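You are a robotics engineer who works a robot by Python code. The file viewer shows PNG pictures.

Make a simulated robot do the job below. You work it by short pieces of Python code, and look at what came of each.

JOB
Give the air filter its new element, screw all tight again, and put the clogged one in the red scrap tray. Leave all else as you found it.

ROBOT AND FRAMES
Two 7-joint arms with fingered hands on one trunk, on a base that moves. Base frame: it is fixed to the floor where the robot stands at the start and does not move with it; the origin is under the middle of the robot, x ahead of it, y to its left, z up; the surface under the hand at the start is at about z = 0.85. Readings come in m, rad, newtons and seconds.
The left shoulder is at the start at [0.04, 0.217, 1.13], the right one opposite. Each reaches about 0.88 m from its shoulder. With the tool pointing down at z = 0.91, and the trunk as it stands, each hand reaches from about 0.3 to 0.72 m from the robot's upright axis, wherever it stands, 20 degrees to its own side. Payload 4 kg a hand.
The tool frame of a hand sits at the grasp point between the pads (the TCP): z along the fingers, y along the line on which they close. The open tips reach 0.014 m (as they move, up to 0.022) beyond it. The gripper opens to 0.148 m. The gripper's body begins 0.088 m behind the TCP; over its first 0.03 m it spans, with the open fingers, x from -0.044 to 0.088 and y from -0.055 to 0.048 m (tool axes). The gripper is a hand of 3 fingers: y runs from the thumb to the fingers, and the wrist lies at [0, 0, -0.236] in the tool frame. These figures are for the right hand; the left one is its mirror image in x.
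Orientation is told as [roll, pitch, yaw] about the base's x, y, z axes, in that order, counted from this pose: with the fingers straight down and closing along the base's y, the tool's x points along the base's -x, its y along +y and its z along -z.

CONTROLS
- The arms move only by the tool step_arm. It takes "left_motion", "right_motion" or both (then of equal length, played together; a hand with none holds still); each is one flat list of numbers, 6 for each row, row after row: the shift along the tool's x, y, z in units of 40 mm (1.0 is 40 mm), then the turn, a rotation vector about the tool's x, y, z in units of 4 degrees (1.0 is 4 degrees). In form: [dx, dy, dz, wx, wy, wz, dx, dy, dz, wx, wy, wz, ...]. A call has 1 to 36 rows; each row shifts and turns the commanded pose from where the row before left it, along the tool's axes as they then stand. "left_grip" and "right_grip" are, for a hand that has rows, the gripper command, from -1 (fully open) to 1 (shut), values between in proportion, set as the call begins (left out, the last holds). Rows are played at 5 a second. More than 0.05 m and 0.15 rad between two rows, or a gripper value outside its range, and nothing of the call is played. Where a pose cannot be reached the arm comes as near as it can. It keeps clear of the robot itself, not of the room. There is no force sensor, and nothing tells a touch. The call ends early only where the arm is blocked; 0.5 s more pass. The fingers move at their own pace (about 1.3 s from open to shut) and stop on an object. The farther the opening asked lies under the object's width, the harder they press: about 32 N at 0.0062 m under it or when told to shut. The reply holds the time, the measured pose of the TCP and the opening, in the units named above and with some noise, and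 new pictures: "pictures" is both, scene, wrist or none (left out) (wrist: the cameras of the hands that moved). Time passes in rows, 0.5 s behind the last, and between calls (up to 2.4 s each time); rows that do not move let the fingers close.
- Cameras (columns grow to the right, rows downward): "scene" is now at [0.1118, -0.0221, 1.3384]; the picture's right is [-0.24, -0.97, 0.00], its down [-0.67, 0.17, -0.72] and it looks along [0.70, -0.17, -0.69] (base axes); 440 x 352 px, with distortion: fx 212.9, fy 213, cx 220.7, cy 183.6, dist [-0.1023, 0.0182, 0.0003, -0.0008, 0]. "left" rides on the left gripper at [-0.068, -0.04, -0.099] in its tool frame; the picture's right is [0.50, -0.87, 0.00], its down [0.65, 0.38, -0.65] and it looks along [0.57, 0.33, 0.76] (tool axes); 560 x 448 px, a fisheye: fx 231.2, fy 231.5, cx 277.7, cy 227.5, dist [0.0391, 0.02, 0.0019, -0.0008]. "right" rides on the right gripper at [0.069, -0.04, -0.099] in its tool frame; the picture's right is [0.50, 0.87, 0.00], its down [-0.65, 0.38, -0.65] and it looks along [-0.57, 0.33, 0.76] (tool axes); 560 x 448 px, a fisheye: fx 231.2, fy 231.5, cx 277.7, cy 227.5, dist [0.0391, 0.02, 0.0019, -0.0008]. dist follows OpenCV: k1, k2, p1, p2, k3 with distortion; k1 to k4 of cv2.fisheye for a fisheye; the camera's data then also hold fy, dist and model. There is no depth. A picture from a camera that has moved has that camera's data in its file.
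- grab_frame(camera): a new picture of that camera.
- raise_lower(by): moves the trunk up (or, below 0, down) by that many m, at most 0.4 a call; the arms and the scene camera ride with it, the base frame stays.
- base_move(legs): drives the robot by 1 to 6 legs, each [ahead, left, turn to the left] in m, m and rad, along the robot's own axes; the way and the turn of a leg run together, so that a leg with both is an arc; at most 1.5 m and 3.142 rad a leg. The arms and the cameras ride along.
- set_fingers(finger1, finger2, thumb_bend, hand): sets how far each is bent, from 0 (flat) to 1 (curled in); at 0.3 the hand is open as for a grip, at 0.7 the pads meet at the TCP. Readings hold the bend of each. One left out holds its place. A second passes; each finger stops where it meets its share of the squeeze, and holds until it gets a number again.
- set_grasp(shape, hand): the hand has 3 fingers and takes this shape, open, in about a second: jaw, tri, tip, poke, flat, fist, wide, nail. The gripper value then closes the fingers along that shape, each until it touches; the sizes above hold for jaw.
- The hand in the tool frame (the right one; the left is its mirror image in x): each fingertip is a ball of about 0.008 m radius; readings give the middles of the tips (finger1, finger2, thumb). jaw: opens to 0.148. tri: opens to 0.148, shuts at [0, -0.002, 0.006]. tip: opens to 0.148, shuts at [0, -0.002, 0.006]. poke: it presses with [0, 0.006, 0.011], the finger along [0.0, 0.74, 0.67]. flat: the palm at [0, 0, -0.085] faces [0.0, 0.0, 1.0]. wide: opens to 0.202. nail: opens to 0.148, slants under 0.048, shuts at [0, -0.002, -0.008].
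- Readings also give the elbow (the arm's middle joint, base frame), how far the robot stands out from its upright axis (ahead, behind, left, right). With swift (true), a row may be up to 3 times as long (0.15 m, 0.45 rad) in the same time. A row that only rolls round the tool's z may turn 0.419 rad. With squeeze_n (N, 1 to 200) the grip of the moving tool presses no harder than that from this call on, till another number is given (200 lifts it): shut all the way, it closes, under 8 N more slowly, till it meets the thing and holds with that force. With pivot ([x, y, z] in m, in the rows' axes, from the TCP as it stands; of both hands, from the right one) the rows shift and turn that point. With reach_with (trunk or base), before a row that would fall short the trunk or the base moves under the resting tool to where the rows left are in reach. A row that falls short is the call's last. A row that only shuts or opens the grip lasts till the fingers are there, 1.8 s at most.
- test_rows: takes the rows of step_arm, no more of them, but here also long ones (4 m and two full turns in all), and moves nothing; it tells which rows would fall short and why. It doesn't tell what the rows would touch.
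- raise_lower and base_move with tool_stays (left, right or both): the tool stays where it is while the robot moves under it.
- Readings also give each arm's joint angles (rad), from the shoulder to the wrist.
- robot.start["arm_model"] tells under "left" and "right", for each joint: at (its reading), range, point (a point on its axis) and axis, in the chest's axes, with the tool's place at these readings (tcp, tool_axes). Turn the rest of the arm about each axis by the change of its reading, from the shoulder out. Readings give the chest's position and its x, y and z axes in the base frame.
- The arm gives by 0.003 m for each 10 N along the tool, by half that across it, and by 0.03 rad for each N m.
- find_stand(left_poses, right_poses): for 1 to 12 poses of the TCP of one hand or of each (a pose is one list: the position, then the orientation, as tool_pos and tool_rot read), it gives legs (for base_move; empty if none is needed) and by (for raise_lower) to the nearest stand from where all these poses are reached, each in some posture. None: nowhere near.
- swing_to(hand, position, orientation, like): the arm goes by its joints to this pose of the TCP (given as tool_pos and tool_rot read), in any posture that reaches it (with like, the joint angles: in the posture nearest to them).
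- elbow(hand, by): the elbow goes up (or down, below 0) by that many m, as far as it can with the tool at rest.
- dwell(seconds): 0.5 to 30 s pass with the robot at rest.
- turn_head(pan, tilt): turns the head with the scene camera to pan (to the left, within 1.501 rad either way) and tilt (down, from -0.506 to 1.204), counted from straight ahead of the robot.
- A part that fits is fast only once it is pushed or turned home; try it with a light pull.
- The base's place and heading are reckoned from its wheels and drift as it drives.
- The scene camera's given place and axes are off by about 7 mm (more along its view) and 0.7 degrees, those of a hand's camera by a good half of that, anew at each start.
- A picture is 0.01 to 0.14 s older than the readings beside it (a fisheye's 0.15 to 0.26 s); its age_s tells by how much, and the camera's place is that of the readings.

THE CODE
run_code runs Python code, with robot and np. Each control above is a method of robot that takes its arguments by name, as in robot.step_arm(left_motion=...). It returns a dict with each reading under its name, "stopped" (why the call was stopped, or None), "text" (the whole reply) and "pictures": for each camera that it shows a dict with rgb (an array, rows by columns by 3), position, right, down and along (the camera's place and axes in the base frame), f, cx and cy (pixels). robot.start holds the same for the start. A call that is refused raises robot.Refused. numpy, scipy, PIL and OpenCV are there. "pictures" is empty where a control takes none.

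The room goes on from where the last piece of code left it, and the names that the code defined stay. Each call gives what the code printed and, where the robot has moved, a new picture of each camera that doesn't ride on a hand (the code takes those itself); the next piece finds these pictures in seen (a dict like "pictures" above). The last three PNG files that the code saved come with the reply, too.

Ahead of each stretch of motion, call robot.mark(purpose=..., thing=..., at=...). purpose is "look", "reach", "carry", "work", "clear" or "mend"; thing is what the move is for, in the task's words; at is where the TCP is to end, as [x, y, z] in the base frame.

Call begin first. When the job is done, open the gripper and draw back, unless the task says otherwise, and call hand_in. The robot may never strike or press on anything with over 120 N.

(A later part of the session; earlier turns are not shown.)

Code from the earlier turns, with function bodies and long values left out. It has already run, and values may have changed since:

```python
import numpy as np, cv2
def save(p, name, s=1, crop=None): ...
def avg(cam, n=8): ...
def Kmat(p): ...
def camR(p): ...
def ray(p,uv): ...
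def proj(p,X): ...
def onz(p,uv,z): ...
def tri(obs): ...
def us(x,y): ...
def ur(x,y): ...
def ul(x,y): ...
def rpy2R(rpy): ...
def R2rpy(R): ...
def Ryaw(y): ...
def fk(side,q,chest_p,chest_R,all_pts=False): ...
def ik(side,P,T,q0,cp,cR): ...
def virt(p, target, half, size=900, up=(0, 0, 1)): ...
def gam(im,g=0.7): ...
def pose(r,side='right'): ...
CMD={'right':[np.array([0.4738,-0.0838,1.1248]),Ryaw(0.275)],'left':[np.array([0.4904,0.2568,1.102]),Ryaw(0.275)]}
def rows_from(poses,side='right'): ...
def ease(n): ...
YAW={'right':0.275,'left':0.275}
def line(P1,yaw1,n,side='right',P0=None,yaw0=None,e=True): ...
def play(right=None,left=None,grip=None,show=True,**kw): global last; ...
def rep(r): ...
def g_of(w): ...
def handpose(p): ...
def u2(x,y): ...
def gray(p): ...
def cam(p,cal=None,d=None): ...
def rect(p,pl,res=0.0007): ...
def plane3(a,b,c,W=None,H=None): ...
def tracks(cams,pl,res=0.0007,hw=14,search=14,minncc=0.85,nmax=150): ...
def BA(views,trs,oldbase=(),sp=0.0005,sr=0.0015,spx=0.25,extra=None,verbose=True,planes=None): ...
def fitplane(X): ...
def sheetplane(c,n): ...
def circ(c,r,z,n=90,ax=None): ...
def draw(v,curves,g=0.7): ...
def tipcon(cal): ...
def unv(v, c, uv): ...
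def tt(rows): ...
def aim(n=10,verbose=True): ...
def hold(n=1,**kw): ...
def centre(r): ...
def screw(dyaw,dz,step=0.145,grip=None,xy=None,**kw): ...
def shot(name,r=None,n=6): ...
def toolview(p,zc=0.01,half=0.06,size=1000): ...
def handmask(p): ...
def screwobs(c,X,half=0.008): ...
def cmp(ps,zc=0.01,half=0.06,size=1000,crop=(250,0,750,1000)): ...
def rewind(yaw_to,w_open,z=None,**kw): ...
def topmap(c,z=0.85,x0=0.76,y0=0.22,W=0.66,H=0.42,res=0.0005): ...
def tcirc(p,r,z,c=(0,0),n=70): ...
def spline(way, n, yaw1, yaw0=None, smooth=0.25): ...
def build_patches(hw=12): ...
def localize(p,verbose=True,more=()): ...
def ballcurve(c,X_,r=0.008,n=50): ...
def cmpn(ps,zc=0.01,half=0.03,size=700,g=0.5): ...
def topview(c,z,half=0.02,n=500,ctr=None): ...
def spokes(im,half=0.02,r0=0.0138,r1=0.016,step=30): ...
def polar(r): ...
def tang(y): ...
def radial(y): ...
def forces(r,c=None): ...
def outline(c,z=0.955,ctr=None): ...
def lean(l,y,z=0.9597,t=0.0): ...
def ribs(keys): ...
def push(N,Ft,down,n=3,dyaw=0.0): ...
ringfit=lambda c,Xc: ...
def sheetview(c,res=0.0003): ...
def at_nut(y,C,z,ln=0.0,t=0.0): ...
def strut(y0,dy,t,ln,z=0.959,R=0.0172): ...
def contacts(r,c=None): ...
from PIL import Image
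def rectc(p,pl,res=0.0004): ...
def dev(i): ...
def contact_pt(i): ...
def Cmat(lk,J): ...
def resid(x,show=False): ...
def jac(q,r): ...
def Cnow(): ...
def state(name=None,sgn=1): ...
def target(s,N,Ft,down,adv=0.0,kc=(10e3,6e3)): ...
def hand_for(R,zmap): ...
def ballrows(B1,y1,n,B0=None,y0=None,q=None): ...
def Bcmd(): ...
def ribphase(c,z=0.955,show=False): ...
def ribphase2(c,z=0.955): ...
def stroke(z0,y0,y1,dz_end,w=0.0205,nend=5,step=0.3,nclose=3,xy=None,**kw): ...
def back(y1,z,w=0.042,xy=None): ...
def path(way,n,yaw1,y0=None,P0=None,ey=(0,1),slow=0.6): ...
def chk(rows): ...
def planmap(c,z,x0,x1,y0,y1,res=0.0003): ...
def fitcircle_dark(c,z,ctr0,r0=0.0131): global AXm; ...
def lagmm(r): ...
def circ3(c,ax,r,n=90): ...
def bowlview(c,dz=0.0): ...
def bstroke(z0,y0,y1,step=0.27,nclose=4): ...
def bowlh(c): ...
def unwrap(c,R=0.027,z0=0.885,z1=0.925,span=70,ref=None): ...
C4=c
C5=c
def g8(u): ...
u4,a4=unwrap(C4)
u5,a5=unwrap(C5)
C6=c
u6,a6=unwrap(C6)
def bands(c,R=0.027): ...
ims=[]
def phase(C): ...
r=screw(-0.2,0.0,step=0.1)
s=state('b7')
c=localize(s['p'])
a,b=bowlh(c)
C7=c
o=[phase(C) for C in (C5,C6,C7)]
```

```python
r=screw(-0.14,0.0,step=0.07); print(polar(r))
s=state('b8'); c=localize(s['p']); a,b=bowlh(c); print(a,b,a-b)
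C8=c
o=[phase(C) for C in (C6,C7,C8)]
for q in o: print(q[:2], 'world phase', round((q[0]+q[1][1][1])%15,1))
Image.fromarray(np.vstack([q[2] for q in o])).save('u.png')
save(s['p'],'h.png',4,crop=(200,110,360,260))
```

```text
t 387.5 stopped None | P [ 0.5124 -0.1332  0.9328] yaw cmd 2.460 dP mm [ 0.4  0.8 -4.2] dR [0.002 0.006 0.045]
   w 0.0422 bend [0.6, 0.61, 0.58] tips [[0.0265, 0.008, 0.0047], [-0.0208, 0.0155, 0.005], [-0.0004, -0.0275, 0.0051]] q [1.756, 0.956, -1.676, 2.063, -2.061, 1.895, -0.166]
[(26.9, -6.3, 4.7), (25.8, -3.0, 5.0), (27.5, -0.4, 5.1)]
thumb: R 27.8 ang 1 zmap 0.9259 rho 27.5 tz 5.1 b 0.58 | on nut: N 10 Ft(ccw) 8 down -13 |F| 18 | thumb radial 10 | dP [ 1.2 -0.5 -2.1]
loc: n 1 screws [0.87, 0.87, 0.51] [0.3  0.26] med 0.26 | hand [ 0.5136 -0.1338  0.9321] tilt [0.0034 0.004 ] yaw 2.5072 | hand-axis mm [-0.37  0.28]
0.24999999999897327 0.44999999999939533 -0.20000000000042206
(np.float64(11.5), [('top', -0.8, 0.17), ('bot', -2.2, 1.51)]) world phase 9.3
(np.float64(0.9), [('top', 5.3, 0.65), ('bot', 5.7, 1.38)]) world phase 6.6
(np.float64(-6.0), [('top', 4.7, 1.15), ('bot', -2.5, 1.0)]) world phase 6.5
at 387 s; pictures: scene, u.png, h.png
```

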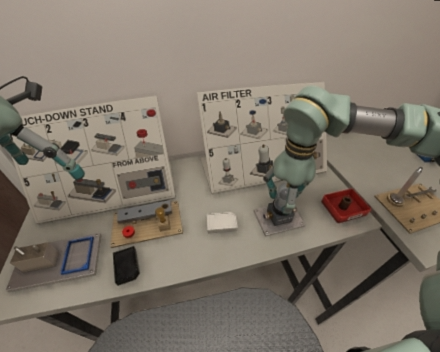

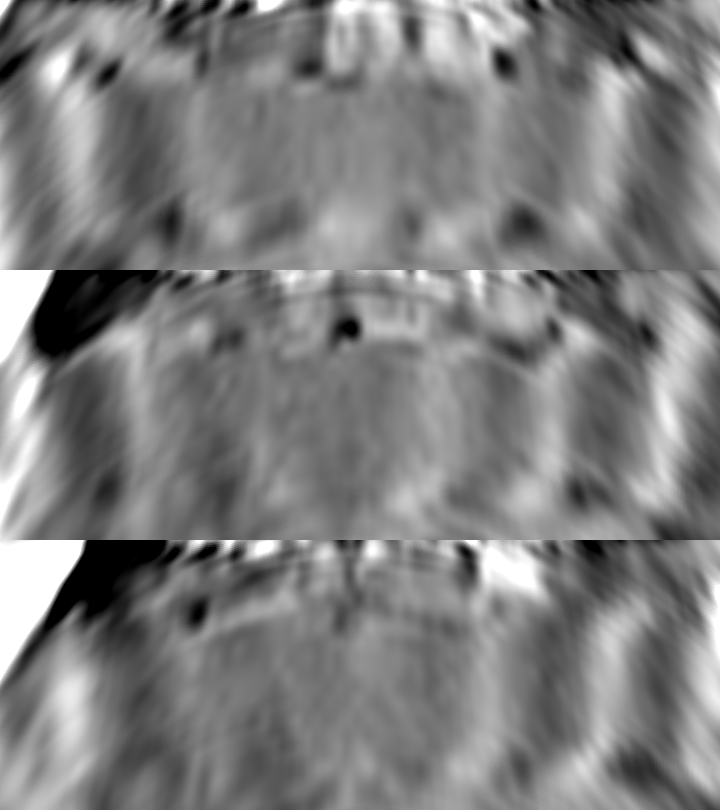

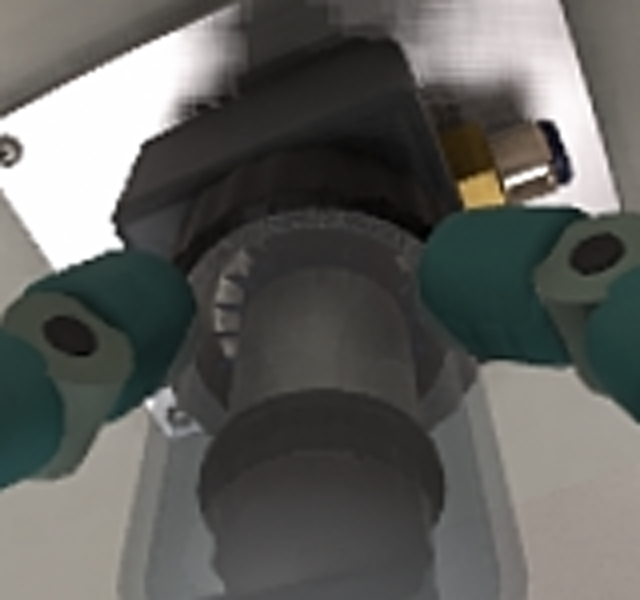

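```python
PE=np.array([0.42,-0.22,1.08]); P0=CMD['right'][0].copy(); y0=YAW['right']
pl=[(P0,y0+0.03),(P0,y0+0.03),(P0+[0,0,0.004],y0+0.03)]
pl+=[(P0+[0,0,dz],y0+0.03) for dz in (0.018,0.042,0.070)]
way=[(0.509,-0.137,1.033),(0.496,-0.149,1.055),(0.476,-0.168,1.069),(0.454,-0.188,1.076),(0.436,-0.205,1.079),(0.425,-0.215,1.08),tuple(PE)]
pl+=[(np.array(w),y0+0.03-0.11*(i+1)) for i,w in enumerate(way)]
rows=[float(x) for x in rows_from([(p,Ryaw(y)) for p,y in pl],'right').ravel()]
t=robot.test_rows(right_motion=rows); print(t['text'][:600])
```

```text
every row is in reach
right fingertips at the last pose, as now bent (base frame): [[0.418, -0.248, 1.072], [0.403, -0.202, 1.072], [0.449, -0.216, 1.072]]
at 387 s; pictures: scene
```

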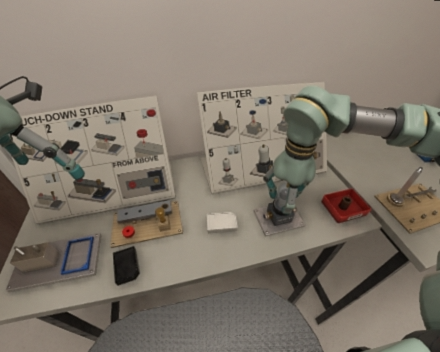

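```python
robot.mark(purpose='clear',thing='filter bowl',at=[float(x) for x in PE])
r=play(pl,grip=-1.0)
ps=avg('scene',12); save(ps,'s.png',7,crop=(195,165,385,260))
ph=avg('right',10); save(ph,'h.png',2)
save(ps,'sfull.png',3)
```

```text
t 391.4 stopped None | P [ 0.4208 -0.2201  1.0781] yaw cmd 1.720 dP mm [ 0.8 -0.1 -1.9] dR [0.001 0.006 0.003]
   w 0.1482 bend [0.3, 0.3, 0.3] tips [[0.0708, 0.0414, 0.0062], [-0.0719, 0.0416, 0.0055], [0.0001, -0.082, 0.0053]] q [2.135, 1.197, -1.532, 2.231, -1.943, 2.388, 0.342]
at 391 s; pictures: scene, s.png, h.png, sfull.png
```

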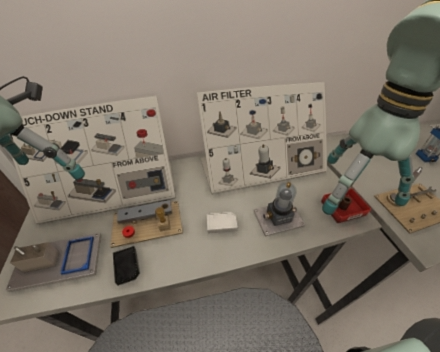

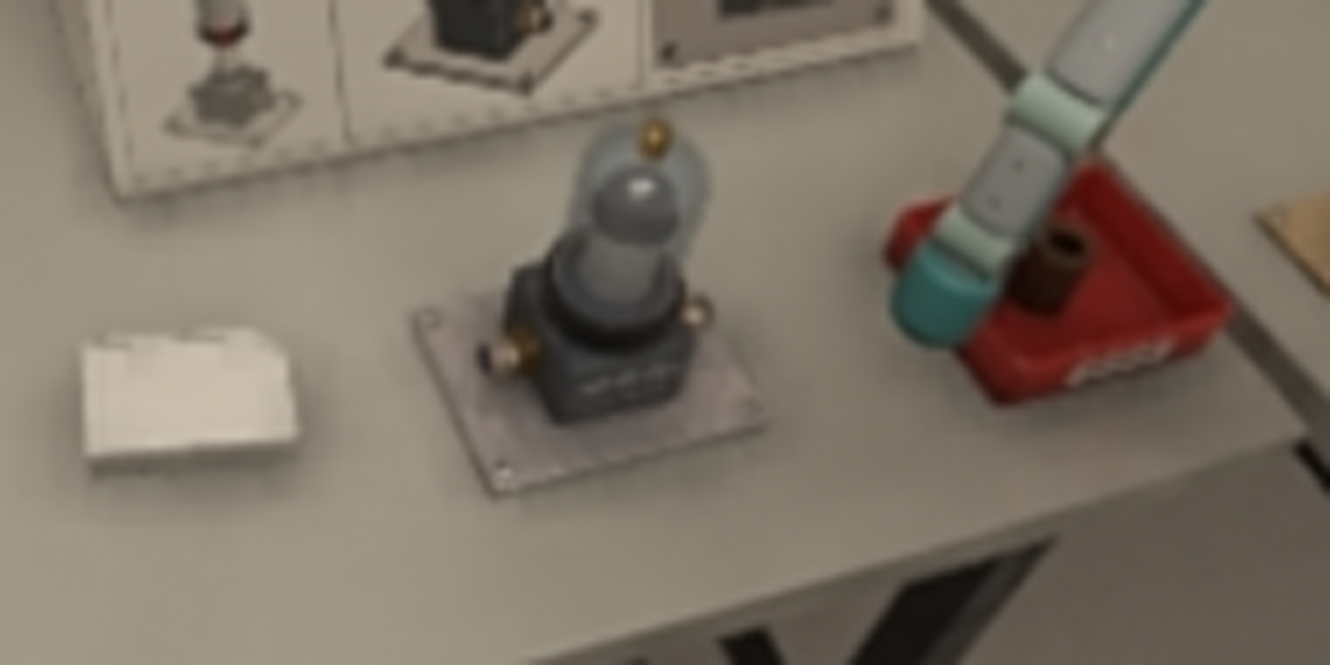

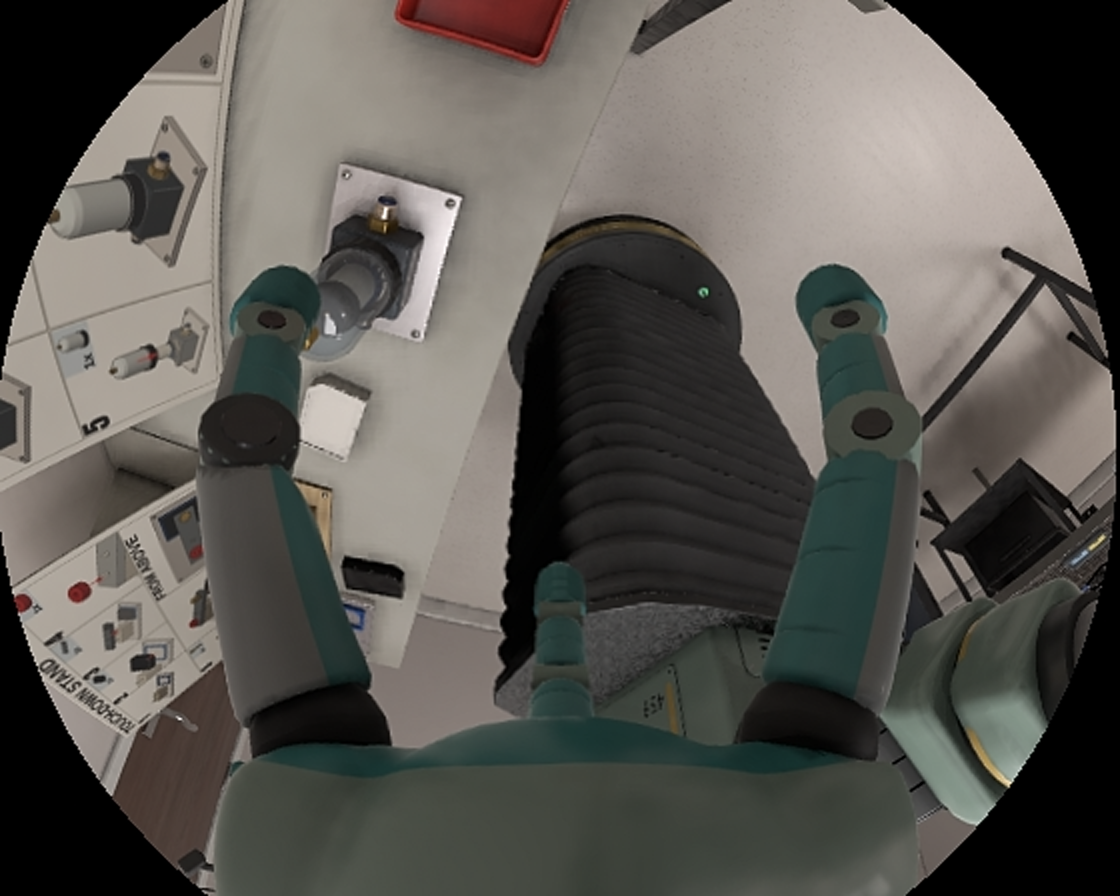

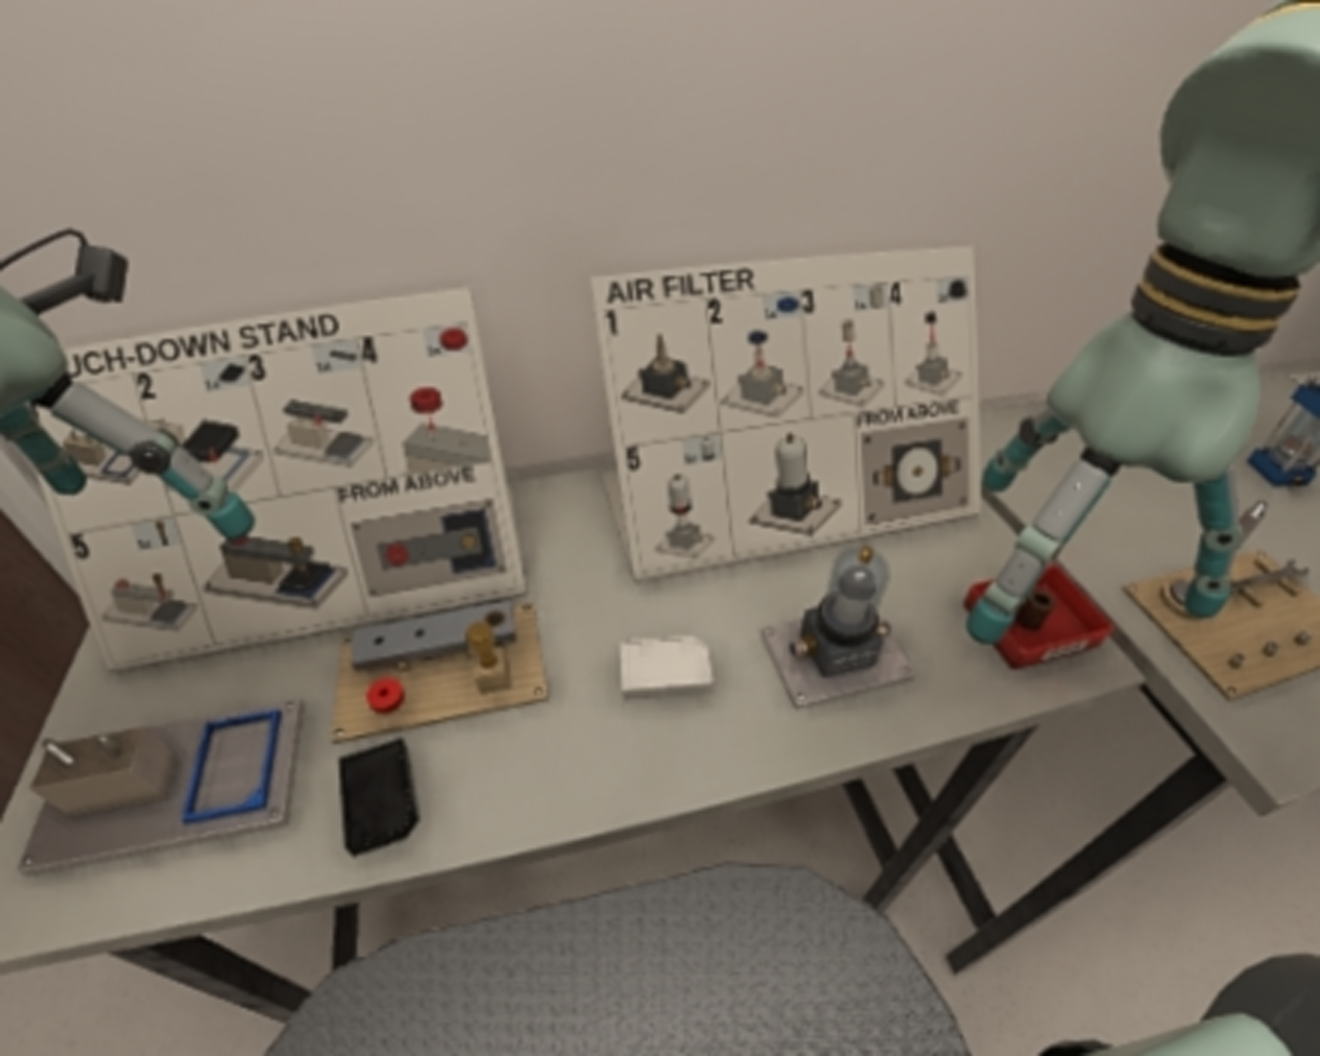

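Request:
hand_in()

```text
Handed in.
```

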